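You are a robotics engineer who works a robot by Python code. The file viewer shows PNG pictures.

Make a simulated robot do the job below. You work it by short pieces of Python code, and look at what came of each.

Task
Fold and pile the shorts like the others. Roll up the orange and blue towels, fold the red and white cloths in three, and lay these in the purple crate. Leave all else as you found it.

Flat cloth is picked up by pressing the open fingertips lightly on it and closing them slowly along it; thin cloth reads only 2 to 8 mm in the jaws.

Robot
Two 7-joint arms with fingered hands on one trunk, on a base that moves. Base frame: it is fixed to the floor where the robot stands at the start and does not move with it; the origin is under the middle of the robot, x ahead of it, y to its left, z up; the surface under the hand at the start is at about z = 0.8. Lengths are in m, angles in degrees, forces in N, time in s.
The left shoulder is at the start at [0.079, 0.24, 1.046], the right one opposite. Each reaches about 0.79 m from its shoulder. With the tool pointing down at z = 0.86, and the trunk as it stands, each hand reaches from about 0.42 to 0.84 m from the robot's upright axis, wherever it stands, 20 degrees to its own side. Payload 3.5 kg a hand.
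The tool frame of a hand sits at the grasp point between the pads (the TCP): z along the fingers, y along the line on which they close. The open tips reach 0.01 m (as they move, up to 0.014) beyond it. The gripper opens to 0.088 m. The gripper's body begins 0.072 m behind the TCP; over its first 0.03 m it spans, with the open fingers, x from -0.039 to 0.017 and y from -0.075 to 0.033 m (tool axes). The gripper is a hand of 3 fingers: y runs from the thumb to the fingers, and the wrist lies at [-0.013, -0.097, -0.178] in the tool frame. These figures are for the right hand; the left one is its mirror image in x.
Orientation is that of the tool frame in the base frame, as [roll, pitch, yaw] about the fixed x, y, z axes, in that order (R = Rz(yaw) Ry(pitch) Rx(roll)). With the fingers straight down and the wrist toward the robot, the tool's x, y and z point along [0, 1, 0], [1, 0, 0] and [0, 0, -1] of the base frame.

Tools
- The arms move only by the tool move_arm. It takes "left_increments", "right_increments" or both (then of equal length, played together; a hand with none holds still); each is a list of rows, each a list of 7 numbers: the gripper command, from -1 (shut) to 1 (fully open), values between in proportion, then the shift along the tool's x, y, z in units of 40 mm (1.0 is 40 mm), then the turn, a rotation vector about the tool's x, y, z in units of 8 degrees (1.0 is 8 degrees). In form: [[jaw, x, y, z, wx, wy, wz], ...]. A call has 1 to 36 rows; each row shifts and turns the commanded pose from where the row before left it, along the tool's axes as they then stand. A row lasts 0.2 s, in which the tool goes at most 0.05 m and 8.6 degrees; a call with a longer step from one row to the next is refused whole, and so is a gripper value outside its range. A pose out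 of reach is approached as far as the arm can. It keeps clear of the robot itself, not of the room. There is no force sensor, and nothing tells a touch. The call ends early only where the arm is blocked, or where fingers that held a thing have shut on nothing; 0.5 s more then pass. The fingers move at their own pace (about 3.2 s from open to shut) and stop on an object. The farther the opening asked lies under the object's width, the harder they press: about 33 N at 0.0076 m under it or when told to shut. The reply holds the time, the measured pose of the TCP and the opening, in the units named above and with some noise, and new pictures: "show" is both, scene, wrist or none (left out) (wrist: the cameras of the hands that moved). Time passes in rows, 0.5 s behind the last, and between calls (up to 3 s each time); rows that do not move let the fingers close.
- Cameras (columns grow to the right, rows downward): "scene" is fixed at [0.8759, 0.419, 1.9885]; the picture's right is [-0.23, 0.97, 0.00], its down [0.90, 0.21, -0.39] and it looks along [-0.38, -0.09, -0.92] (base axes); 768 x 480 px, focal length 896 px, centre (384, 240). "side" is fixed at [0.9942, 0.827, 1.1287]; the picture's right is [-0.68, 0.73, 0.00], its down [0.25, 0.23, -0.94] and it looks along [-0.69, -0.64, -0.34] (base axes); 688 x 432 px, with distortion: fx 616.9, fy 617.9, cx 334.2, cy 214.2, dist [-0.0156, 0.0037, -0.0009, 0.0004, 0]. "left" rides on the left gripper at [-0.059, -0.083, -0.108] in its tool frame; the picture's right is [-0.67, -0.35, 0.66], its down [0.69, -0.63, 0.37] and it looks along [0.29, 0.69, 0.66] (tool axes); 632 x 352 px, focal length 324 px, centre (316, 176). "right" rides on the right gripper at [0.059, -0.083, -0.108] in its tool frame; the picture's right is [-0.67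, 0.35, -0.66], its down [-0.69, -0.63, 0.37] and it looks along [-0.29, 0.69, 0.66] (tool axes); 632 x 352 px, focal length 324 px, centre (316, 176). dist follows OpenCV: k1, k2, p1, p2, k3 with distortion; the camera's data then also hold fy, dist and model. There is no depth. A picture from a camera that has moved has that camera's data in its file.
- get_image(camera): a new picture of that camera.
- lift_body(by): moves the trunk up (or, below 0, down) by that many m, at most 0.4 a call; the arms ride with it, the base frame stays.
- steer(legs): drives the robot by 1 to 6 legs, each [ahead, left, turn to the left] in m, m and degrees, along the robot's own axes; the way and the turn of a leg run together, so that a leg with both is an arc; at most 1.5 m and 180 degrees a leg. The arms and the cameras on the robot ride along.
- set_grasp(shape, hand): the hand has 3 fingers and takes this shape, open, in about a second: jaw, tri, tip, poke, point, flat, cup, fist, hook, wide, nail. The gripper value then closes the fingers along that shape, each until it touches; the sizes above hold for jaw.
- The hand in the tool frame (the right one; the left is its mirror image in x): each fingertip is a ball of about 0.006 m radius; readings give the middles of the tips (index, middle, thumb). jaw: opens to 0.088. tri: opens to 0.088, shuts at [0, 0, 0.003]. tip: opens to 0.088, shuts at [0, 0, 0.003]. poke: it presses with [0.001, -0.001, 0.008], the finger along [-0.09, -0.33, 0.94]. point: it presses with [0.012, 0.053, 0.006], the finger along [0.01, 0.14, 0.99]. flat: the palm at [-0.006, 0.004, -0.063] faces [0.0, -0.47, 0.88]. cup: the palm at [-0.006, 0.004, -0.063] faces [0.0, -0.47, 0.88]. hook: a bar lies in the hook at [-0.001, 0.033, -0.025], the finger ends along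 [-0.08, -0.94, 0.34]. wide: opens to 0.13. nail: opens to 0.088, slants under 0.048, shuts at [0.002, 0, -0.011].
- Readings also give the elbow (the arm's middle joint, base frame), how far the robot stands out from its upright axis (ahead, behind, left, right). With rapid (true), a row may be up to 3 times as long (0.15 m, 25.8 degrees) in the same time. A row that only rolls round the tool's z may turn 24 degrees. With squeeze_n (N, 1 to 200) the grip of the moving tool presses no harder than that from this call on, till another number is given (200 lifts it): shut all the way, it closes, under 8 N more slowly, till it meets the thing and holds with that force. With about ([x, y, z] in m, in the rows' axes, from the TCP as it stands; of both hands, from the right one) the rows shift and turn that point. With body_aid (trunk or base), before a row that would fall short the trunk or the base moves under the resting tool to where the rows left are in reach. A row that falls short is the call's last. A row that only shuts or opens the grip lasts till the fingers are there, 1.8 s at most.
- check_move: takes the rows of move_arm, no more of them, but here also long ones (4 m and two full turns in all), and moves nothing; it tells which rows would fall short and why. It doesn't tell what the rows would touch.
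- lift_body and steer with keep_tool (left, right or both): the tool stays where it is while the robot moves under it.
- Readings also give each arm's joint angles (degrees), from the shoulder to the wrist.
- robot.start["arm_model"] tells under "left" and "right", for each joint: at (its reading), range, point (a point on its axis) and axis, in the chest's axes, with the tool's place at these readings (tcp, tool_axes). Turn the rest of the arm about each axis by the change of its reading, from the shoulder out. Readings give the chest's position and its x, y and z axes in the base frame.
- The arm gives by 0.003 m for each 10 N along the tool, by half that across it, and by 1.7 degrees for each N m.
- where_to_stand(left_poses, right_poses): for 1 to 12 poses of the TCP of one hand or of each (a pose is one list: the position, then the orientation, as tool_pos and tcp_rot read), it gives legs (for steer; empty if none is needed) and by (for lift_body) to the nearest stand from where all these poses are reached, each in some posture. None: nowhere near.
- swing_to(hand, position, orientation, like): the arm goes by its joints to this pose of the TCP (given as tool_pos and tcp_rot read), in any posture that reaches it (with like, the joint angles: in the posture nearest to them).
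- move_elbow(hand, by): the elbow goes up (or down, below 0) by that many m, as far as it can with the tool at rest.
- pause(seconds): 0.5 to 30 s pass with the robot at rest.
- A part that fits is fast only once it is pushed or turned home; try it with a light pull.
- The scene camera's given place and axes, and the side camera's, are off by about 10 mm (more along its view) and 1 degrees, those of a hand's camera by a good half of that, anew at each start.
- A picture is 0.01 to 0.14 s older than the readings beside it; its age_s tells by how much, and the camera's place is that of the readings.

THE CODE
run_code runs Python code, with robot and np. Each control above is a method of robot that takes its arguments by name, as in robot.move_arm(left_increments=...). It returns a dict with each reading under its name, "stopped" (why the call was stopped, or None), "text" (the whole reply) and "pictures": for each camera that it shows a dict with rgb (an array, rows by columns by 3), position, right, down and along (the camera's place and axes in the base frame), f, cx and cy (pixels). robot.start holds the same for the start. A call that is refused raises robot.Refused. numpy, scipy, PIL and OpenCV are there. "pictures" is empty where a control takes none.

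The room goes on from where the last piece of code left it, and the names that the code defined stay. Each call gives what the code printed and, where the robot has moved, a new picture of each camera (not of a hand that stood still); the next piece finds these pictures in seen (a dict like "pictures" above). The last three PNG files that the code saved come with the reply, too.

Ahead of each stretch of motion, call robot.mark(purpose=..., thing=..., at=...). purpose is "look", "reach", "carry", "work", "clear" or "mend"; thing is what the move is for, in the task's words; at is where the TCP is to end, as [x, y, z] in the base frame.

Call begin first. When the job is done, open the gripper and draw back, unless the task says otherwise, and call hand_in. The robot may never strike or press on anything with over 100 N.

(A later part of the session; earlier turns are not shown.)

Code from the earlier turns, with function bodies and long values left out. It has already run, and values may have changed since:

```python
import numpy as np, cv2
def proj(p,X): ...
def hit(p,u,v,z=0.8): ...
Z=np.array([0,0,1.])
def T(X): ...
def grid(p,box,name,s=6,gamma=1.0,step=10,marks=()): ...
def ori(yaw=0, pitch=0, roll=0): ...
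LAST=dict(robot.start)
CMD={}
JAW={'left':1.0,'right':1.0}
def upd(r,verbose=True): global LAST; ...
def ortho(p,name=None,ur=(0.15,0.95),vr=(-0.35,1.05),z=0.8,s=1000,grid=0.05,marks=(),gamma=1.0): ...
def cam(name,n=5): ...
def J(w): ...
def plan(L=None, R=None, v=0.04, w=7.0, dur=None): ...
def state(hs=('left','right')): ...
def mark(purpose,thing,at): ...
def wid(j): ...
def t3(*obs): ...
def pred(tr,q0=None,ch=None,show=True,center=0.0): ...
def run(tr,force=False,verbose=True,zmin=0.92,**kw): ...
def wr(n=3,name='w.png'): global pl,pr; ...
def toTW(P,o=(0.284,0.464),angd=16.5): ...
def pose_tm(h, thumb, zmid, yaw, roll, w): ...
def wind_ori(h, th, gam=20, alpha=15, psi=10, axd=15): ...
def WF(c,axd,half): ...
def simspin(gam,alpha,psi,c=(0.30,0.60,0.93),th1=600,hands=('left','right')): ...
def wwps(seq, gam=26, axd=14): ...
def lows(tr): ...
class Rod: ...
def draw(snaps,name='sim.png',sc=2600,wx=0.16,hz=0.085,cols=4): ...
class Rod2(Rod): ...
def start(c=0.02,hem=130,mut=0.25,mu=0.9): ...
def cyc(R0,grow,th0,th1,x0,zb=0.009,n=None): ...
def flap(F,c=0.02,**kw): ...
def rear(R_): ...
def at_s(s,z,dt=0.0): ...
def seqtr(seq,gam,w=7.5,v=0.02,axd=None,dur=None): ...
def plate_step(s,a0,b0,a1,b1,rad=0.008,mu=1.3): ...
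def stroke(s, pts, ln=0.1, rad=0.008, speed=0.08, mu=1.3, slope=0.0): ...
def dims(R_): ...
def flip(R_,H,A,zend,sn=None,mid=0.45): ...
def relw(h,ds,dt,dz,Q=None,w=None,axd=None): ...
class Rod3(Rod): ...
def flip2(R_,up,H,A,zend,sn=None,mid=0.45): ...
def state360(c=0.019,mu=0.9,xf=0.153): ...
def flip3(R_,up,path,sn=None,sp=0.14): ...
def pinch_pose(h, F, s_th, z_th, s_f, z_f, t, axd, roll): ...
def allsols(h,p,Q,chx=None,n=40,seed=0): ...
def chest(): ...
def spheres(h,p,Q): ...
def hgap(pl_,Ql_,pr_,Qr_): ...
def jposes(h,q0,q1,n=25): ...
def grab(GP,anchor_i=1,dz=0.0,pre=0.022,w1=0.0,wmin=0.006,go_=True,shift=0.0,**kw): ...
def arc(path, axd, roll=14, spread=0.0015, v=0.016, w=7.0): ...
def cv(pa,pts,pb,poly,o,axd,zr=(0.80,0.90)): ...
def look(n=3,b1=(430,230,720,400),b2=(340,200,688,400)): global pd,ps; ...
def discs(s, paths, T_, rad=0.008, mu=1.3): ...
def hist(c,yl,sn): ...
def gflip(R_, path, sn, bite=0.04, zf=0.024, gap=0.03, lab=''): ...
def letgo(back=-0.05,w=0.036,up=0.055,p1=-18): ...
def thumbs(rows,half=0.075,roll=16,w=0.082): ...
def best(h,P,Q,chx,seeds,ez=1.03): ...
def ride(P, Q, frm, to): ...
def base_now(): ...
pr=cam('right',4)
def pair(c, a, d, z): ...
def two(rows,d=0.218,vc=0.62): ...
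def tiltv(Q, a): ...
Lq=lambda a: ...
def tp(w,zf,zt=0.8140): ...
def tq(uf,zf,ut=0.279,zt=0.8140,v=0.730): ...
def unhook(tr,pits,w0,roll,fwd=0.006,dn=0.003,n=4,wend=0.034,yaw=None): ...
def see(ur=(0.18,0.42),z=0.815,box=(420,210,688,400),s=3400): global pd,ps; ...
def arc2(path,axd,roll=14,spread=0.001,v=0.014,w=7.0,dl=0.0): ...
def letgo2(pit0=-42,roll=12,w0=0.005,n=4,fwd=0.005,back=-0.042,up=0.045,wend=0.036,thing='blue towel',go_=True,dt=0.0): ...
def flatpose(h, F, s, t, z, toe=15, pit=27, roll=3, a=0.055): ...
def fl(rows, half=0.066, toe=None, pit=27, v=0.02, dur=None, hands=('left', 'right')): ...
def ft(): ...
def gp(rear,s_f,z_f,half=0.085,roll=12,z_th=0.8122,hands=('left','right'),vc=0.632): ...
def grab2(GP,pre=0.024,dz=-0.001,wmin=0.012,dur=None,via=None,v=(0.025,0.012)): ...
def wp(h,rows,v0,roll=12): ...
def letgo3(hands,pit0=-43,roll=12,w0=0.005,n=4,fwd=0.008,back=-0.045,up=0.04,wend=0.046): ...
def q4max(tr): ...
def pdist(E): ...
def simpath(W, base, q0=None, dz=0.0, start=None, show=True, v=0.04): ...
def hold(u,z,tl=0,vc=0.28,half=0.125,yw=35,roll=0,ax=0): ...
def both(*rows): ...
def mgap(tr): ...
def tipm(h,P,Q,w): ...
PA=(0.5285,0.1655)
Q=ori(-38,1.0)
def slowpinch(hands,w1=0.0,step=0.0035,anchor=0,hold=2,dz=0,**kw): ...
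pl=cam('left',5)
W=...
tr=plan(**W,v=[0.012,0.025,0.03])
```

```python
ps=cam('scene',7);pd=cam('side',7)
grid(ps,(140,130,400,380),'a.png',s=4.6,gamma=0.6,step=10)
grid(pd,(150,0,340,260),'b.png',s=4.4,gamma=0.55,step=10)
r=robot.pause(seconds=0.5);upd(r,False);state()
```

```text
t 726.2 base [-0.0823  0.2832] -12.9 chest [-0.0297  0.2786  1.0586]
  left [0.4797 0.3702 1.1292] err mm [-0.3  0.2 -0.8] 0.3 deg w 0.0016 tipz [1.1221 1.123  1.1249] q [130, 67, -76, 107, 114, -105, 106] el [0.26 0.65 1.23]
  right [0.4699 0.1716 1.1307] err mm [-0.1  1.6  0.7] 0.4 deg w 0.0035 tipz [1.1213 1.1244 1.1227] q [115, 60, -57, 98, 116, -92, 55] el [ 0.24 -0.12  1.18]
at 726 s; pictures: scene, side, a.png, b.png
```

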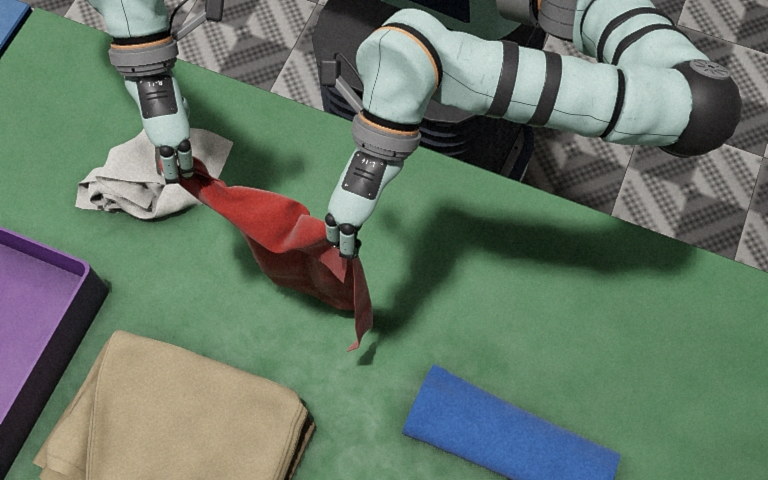

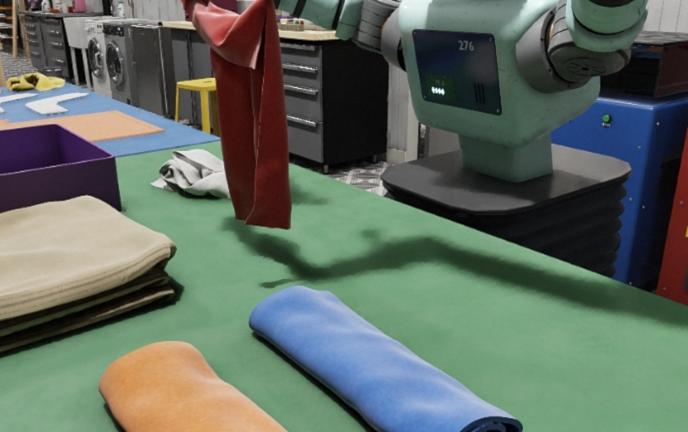

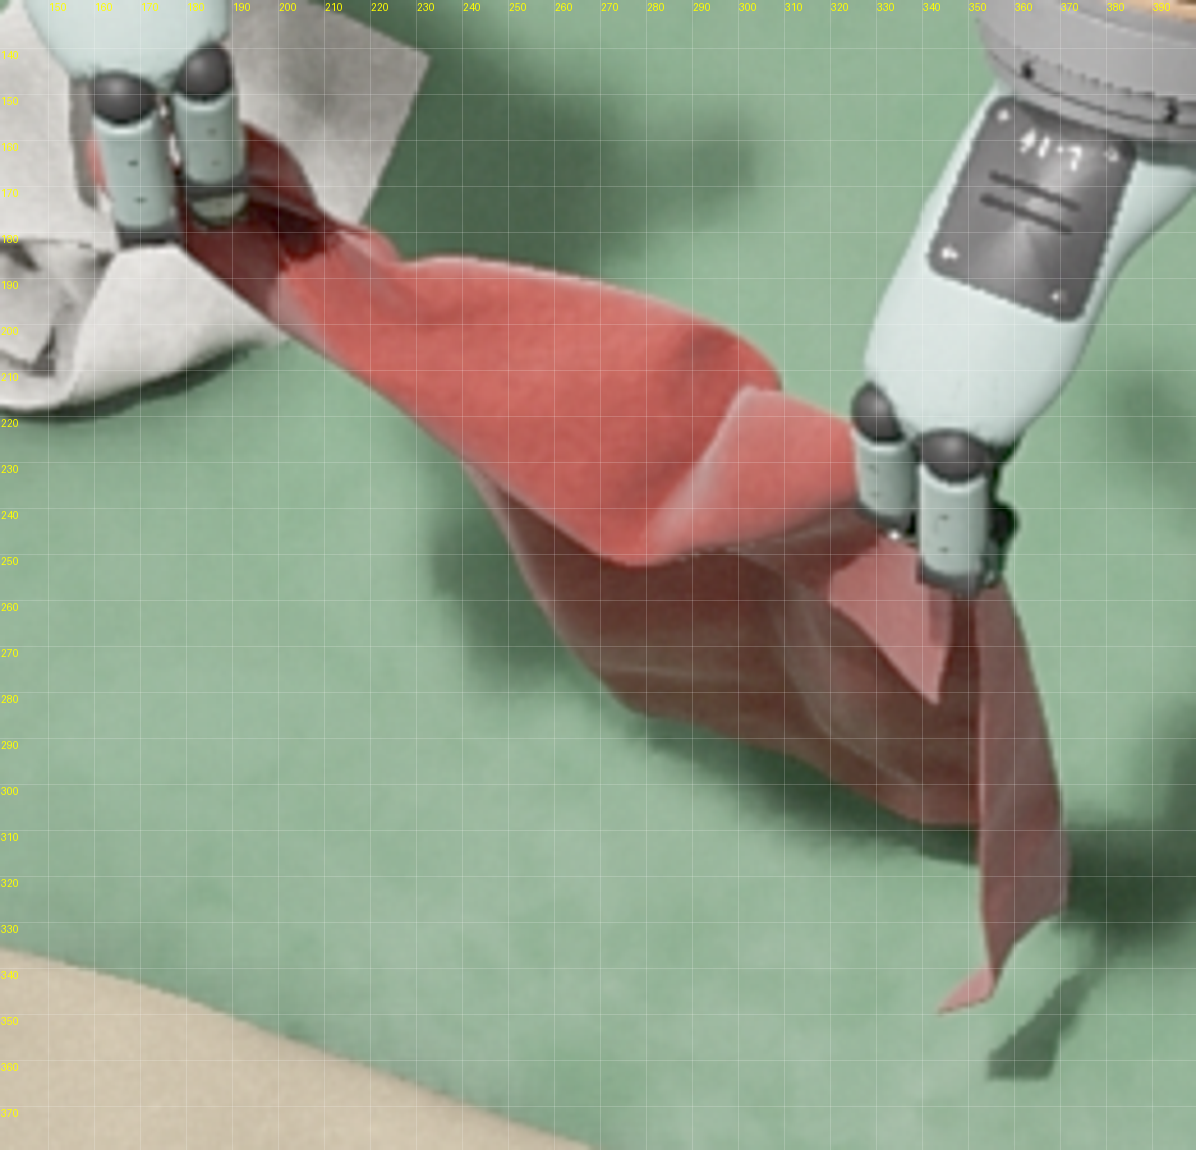

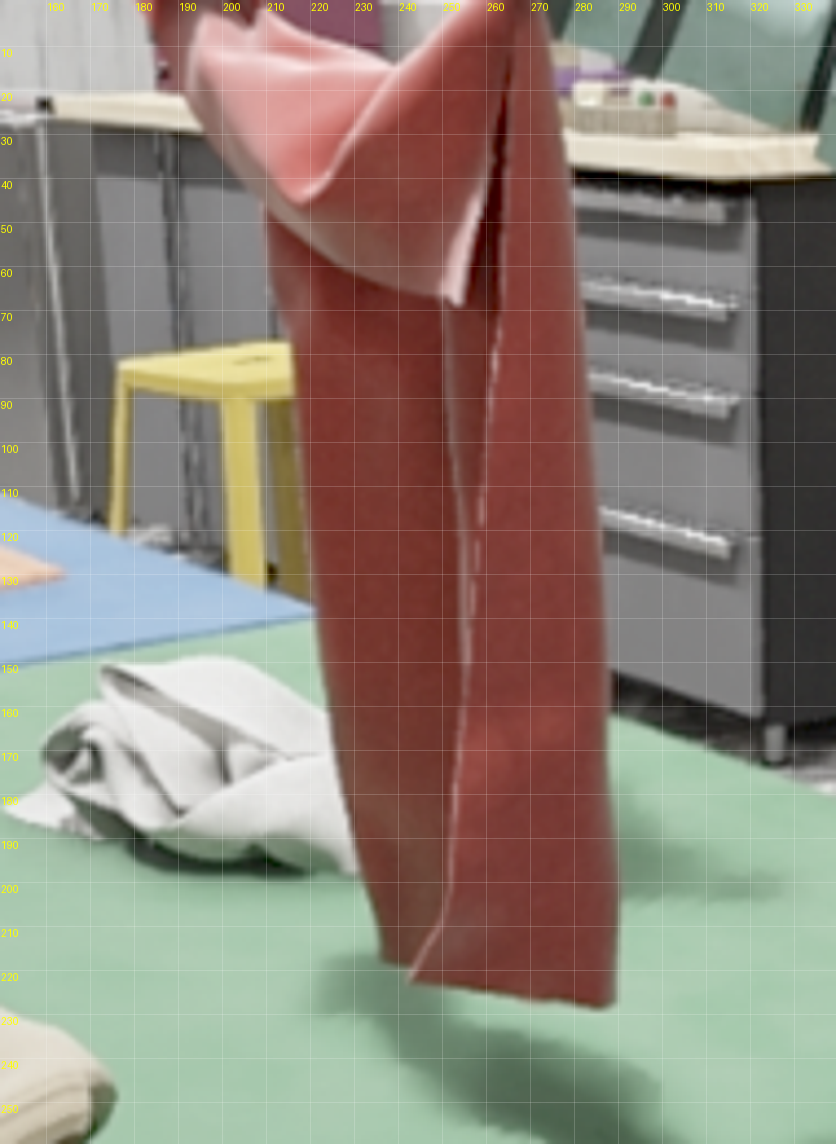

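```python
mark('work','red cloth',(0.51,0.165,1.12))
tr=plan(L=[((0.515,0.392,1.115),ori(-5,8),None)],R=[((0.515,0.165,1.125),tiltv(ori(38),8),None)],v=0.015)
r=run(tr)
ps=cam('scene',7);pd=cam('side',7)
grid(ps,(120,140,420,420),'a.png',s=4.0,gamma=0.6,step=10)
grid(pd,(120,0,340,260),'b.png',s=4.0,gamma=0.55,step=10);wr()
```

```text
t 727.7 base [-0.0823  0.2832] -12.9 chest [-0.0294  0.2787  1.0586]
  left [0.5144 0.3922 1.1141] err mm [-0.6  0.2 -0.9] 0.2 deg w 0.0016 tipz [1.107  1.1071 1.1098] q [123, 69, -73, 103, 108, -98, 92] el [0.27 0.66 1.2 ]
  right [0.5147 0.1671 1.1258] err mm [-0.3  2.1  0.8] 0.3 deg w 0.0035 tipz [1.1164 1.1195 1.1178] q [113, 56, -56, 87, 114, -90, 43] el [ 0.26 -0.1   1.17]
at 729 s; pictures: scene, right, left, side, a.png, b.png, w.png
```

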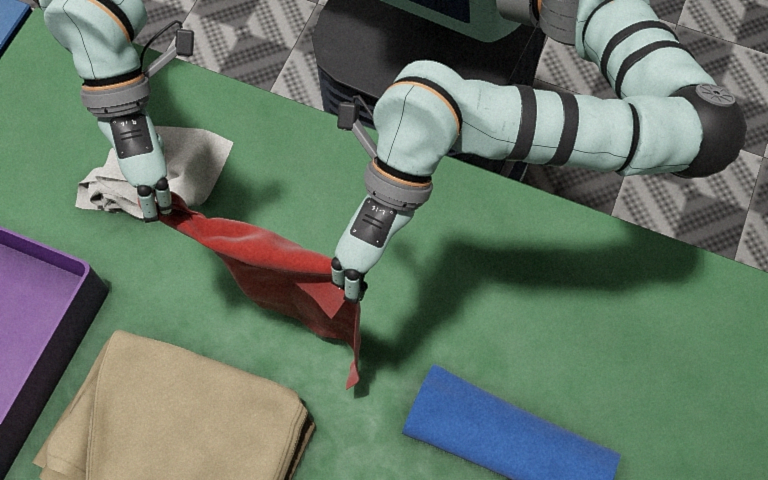

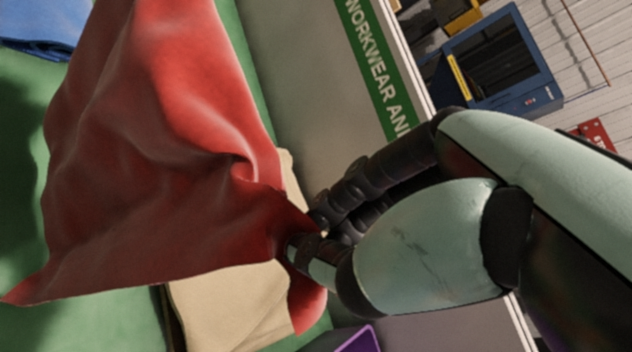

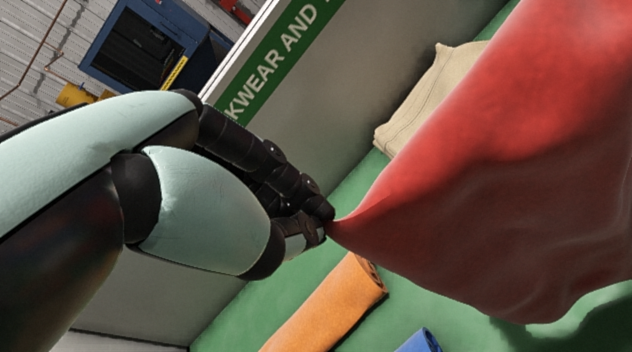

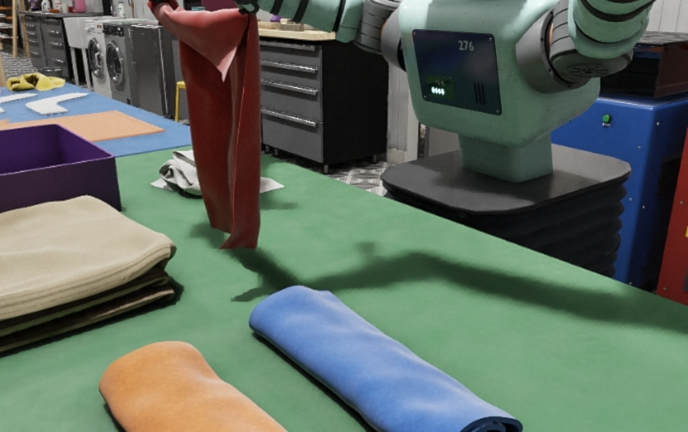

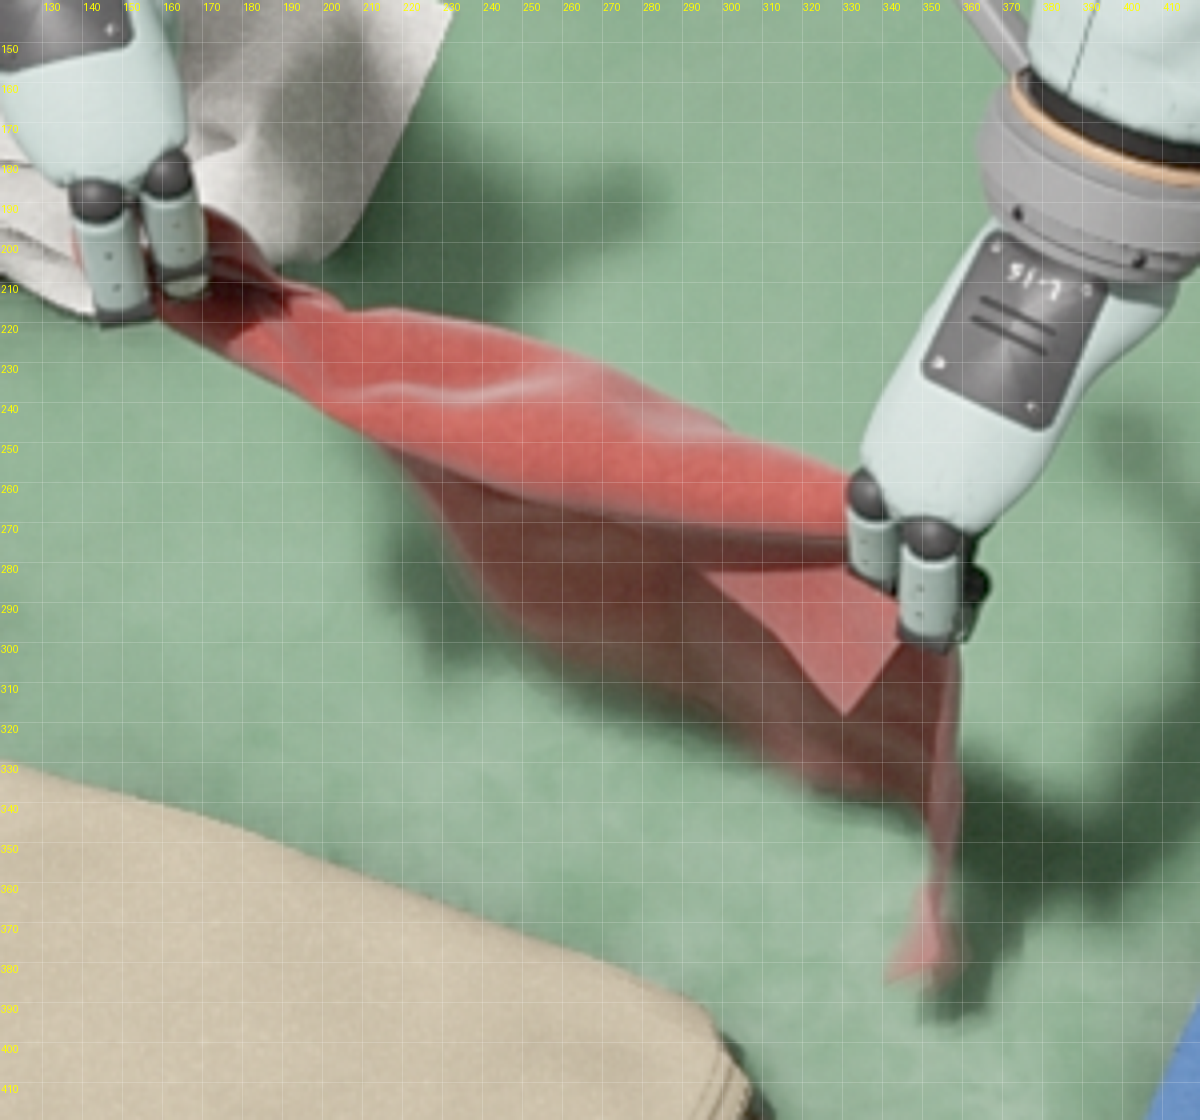

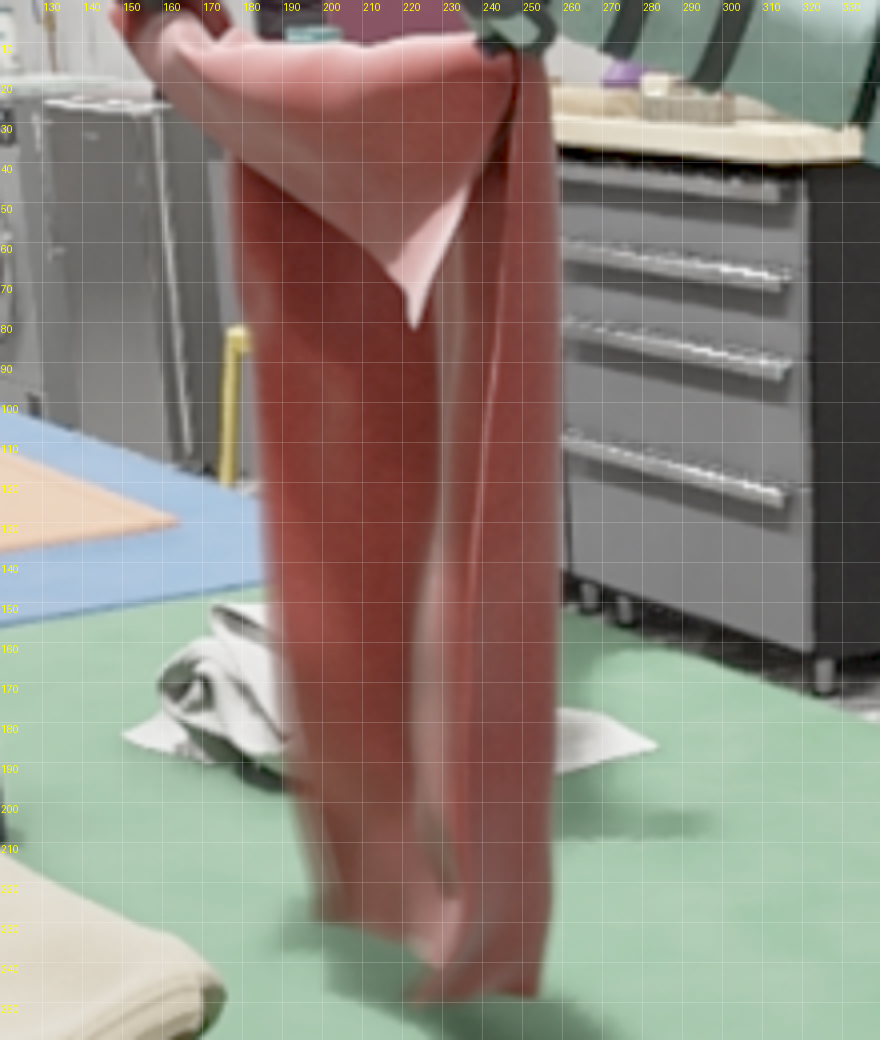

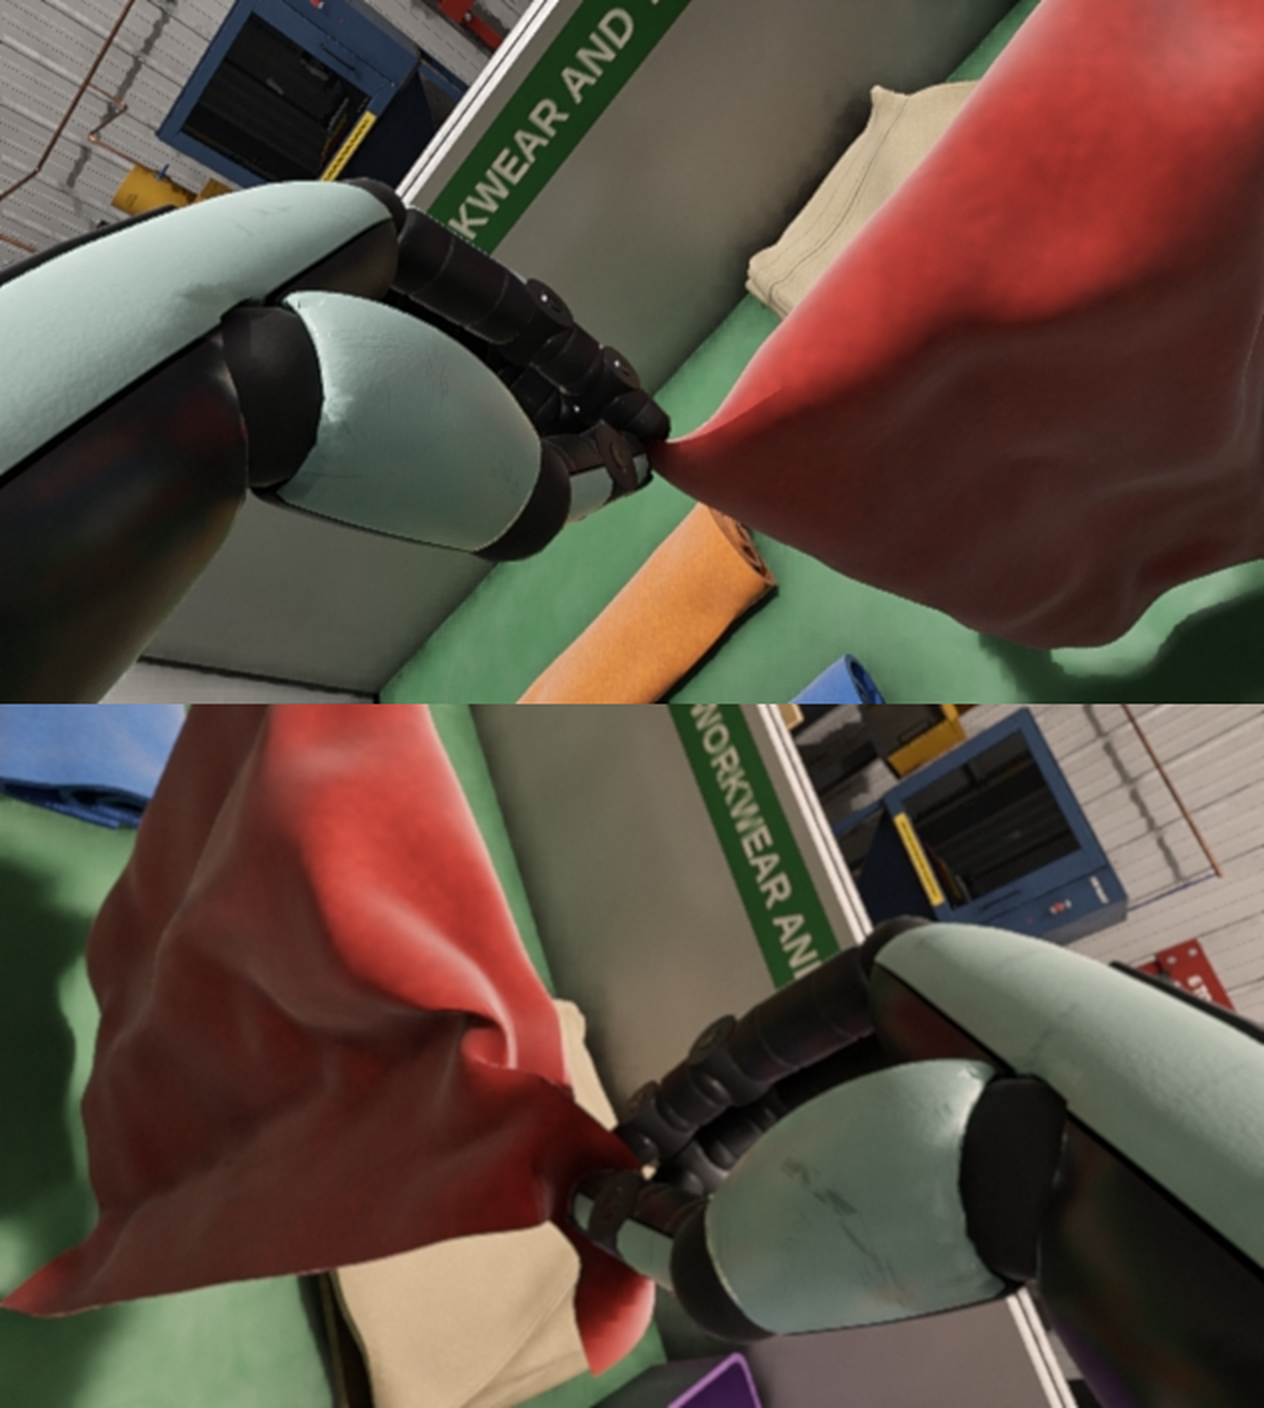

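```python
mark('work','red cloth',(0.52,0.18,1.125))
tr=plan(L=[((0.52,0.427,1.112),ori(3,8),None)],R=[((0.52,0.18,1.122),tiltv(ori(40),8),None)],v=0.01)
r=run(tr)
ps=cam('scene',7);pd=cam('side',7)
grid(ps,(140,150,440,430),'a.png',s=4.0,gamma=0.6,step=10)
grid(pd,(130,0,350,280),'b.png',s=4.0,gamma=0.55,step=10);wr()
```

```text
t 731.0 base [-0.0823  0.2832] -12.9 chest [-0.0295  0.2789  1.0586]
  left [0.5199 0.4266 1.111 ] err mm [-0.1 -0.4 -1. ] 0.1 deg w 0.0016 tipz [1.1039 1.104  1.1067] q [123, 72, -75, 104, 108, -101, 98] el [0.26 0.68 1.2 ]
  right [0.5197 0.182  1.122 ] err mm [-0.3  2.   0. ] 0.4 deg w 0.0035 tipz [1.1129 1.1157 1.114 ] q [113, 53, -56, 84, 114, -90, 41] el [ 0.27 -0.09  1.16]
at 732 s; pictures: scene, right, left, side, a.png, b.png, w.png
```

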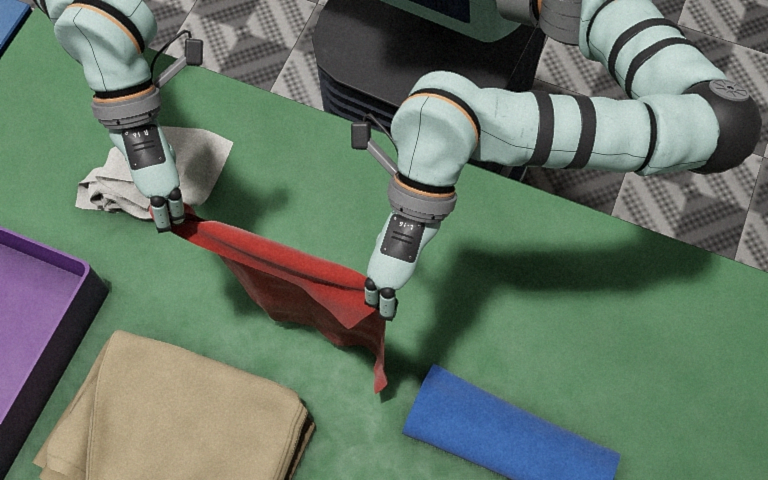

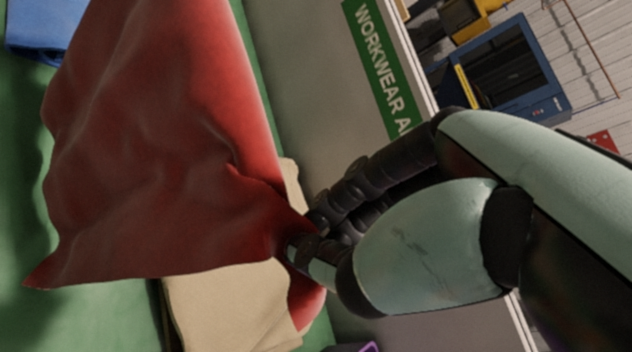

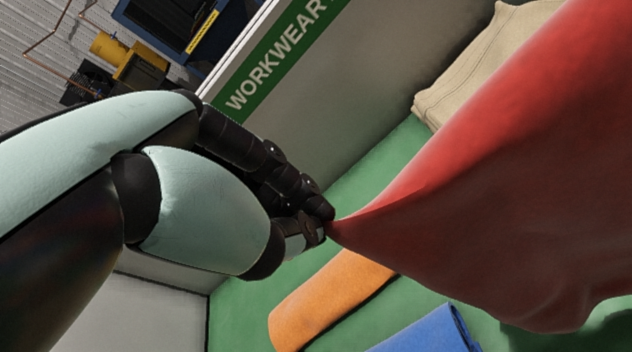

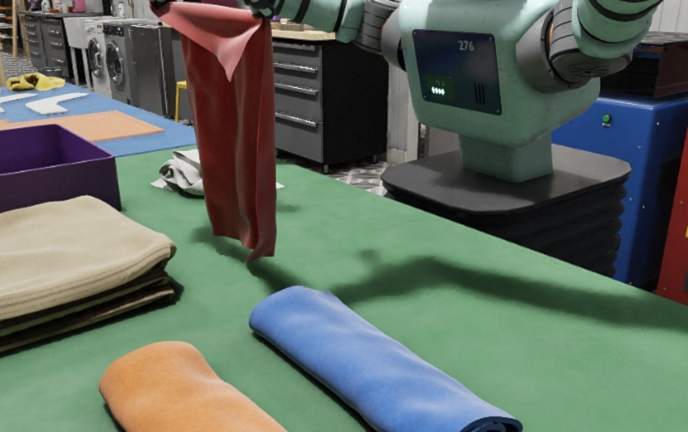

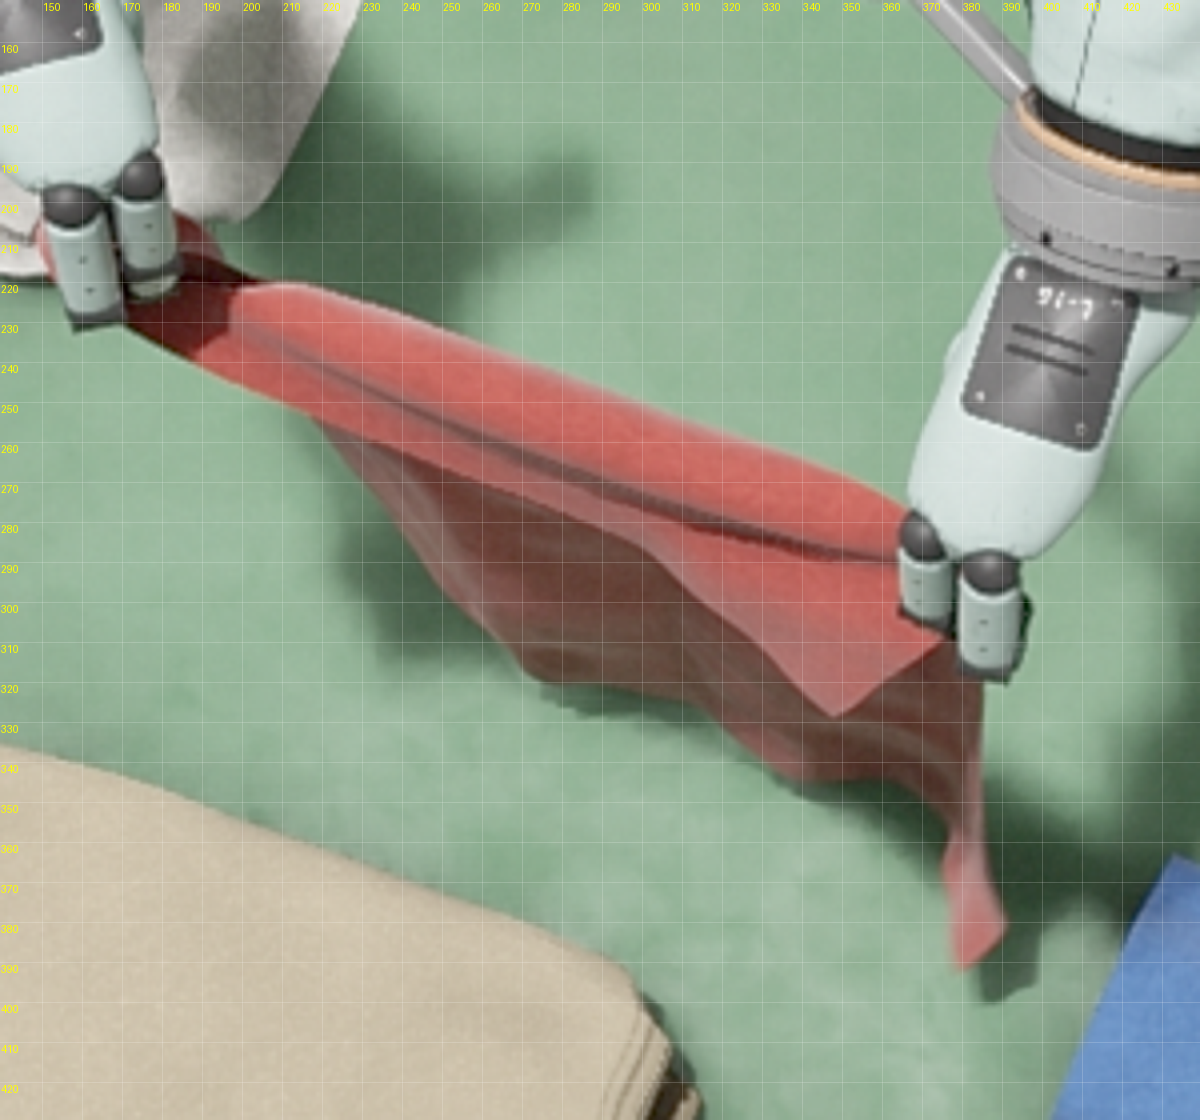

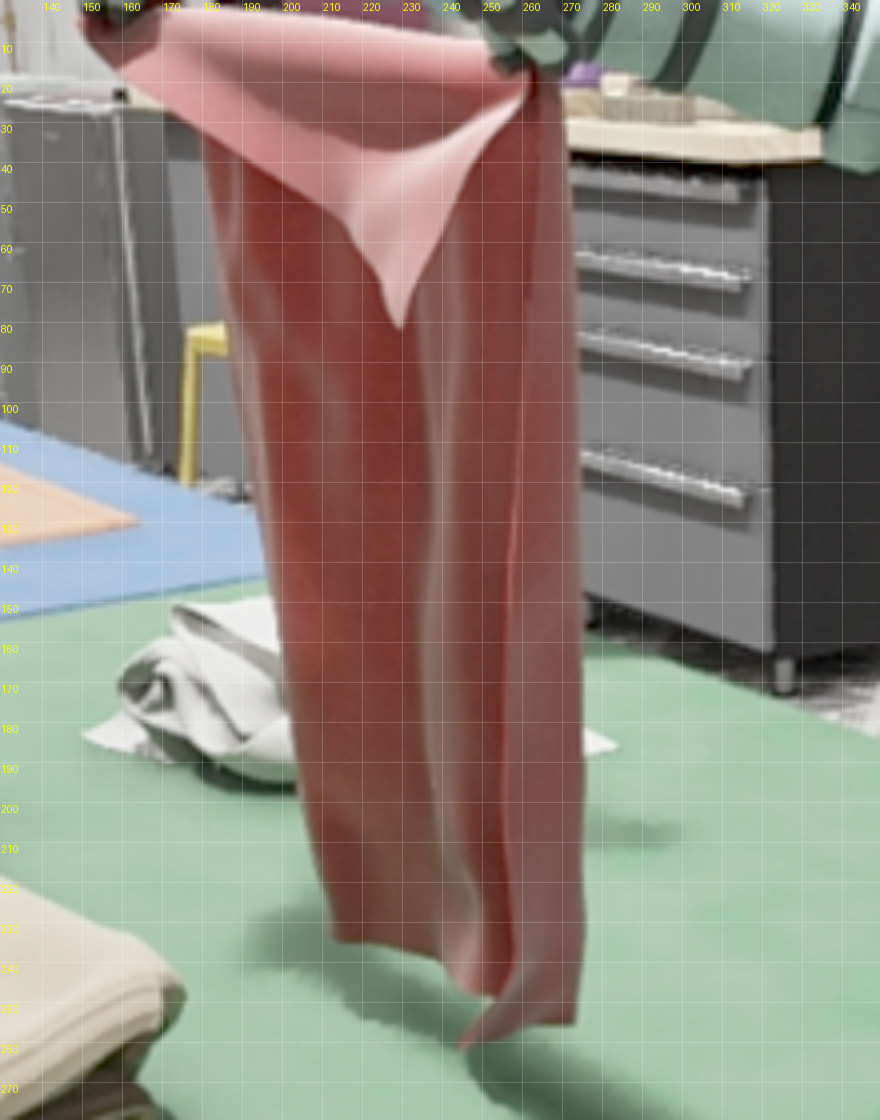

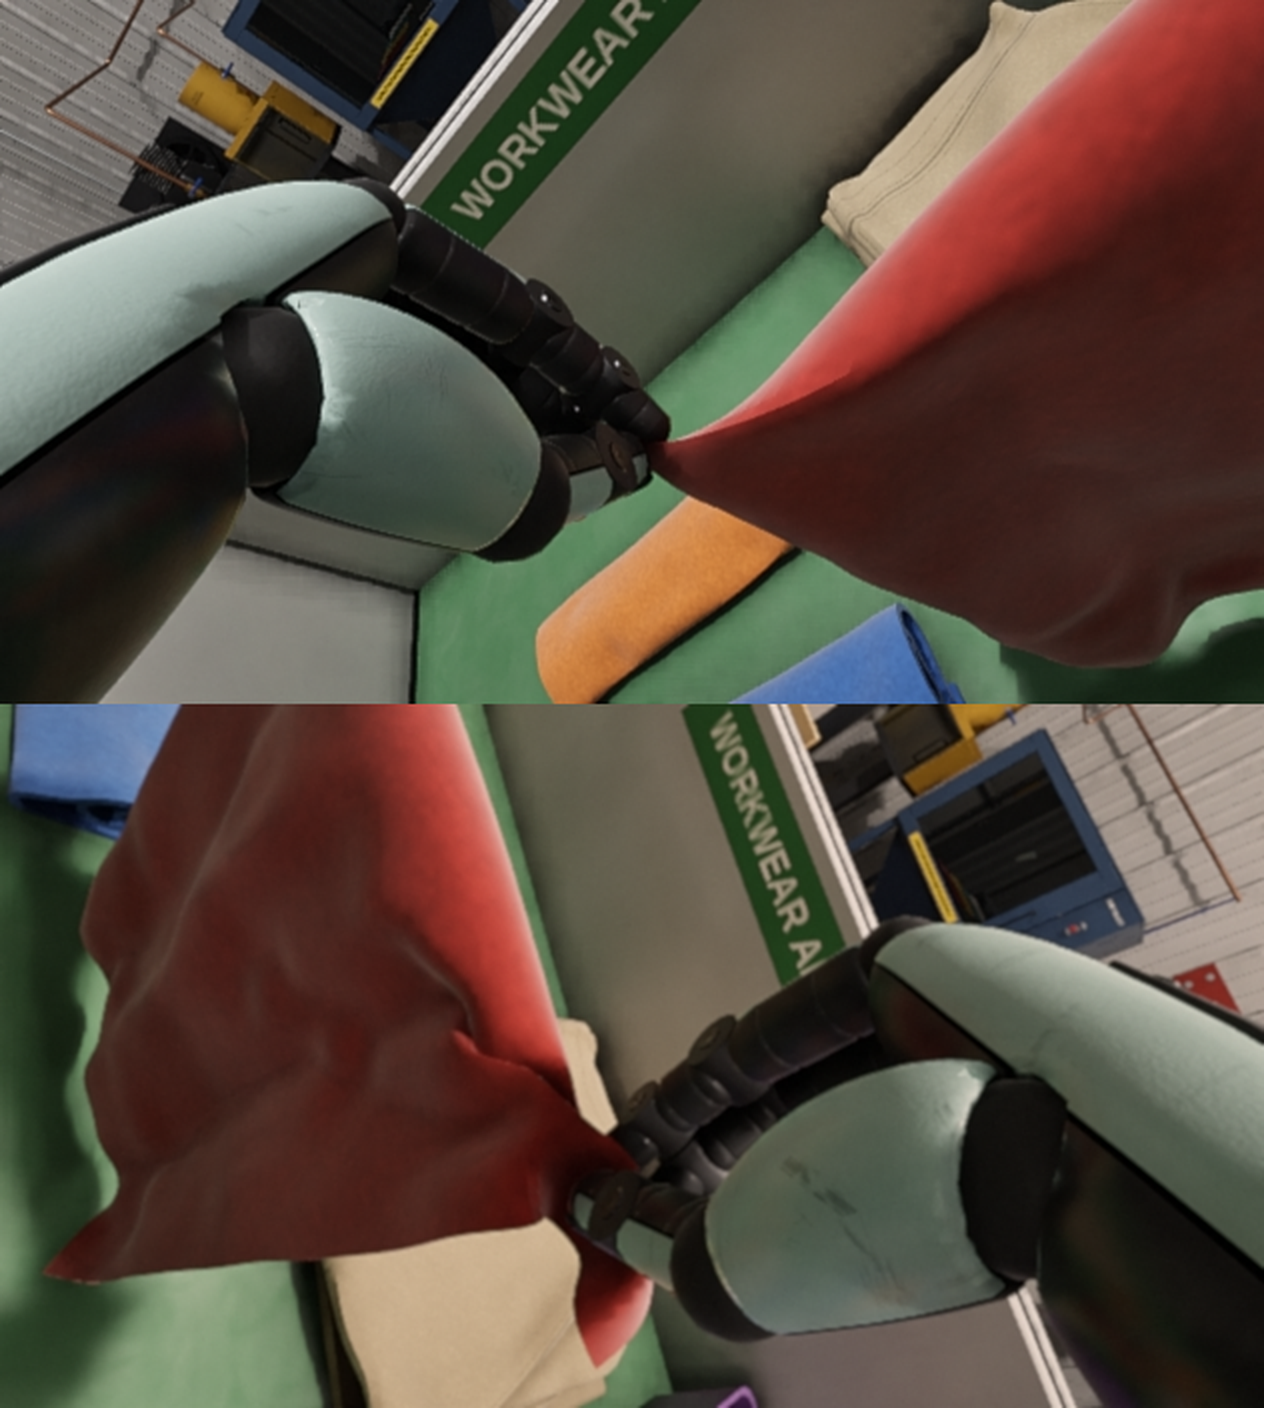

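```python
print('BL');BL=t3((ps,380,392),(pd,244,261))
print('A');A_=t3((ps,348,328),(pd,229,81))
print('BR?');t3((pr,22,284),(ps,273,320));t3((pr,22,284),(pd,213,235))
for z in (0.82,0.83,0.84,0.85): 
    X=hit(pr,22,284,z);print(T(X),proj(ps,X).round(),proj(pd,X).round())
print('low left');t3((ps,384,352),(pd,273,255))
print('bottom');t3((ps,274,320),(pd,213,235))
```

```text
BL
[0.5644 0.4364 0.8603] [[-1.9, 1.8], [3.0, -0.7]]
A
[0.548 0.395 1.043] [[-0.4, 0.4], [0.6, -0.1]]
BR?
[0.4982 0.2413 0.7441] [[-2.9, -1.8], [-2.2, 0.7]]
[0.4928 0.2288 0.8068] [[5.9, 1.1], [3.2, 0.1]]
[0.4865 0.2293 0.82  ] [260. 293.] [220. 225.]
[0.4846 0.228  0.83  ] [259. 289.] [220. 218.]
[0.4828 0.2267 0.84  ] [257. 285.] [220. 211.]
[0.481  0.2255 0.85  ] [256. 281.] [220. 204.]
low left
[0.5133 0.419  0.8478] [[-3.5, 3.2], [5.3, -1.3]]
bottom
[0.5152 0.264  0.8236] [[-0.1, 0.1], [0.1, -0.0]]
at 732 s; pictures: none, as the robot has not moved
```

```python
Rw=[(0.555,0.183,1.107,8),(0.49,0.175,1.055,3),(0.385,0.162,0.975,-10),(0.31,0.155,0.915,-22),(0.278,0.152,0.887,-27)]
Lw=[(0.555,0.424,1.066,8),(0.495,0.416,1.013,3),(0.397,0.403,0.934,-12),(0.329,0.396,0.877,-26),(0.303,0.393,0.852,-32)]
tr=plan(L=[(w[:3],tiltv(ori(0),w[3]),None) for w in Lw],R=[(w[:3],tiltv(ori(38),w[3]),None) for w in Rw],v=[0.012,0.02,0.022,0.02,0.014])
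pred(tr);print(q4max(tr),mgap(tr),lows(tr))
print([round(np.linalg.norm(a[0]-b[0]),4) for a,b in zip(tr['left'],tr['right'])][::3])
```

```text
pred left q [103, 69, -87, 134, 114, -90, 118] el end [0.29 0.68 1.12] min z 1.12 v 0.67..0.69 err 0.0002
 pred right q [89, 70, -65, 133, 117, -79, 67] el end [ 0.21 -0.19  1.08] min z 1.08 v -0.19..-0.07 err 0.0002
{'left': np.float64(133.6), 'right': np.float64(132.6)} 0.12715049537440773 {'left': np.float64(0.8403), 'right': np.float64(0.8737)}
[np.float64(0.2469), np.float64(0.2449), np.float64(0.2446), np.float64(0.2447), np.float64(0.2447), np.float64(0.2448), np.float64(0.2447), np.float64(0.2447), np.float64(0.2448)]
at 732 s; pictures: none, as the robot has not moved
```

```python
mark('work','red cloth',Rw[-1][:3])
r=run(tr)
def see2(ur=(0.22,0.62),vr=(0.08,0.48),z=0.805,box=(200,130,460,310),g=0.6):
    global ps,pd
    ps=cam('scene',4);pd=cam('side',5)
    ortho(ps,'a.png',ur,vr,z,1200/(vr[1]-vr[0]),gamma=g,grid=0.02)
    grid(pd,box,'b.png',s=1250/(box[2]-box[0]),gamma=g,step=20);wr()
see2()
```

```text
t 737.0 base [-0.0823  0.2832] -12.9 chest [-0.0304  0.2785  1.0593]
  left [0.3022 0.3924 0.8515] err mm [-0.8 -0.6 -0.5] 0.2 deg w 0.0016 tipz [0.8403 0.8421 0.846 ] q [104, 69, -88, 134, 114, -89, 119] el [0.28 0.68 1.13]
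  right [0.2775 0.1512 0.8871] err mm [-0.5 -0.8  0.1] 0.4 deg w 0.0035 tipz [0.8754 0.8749 0.8822] q [89, 71, -65, 133, 117, -78, 67] el [ 0.2  -0.19  1.09]
at 737 s; pictures: scene, right, left, side, a.png, b.png, w.png
```

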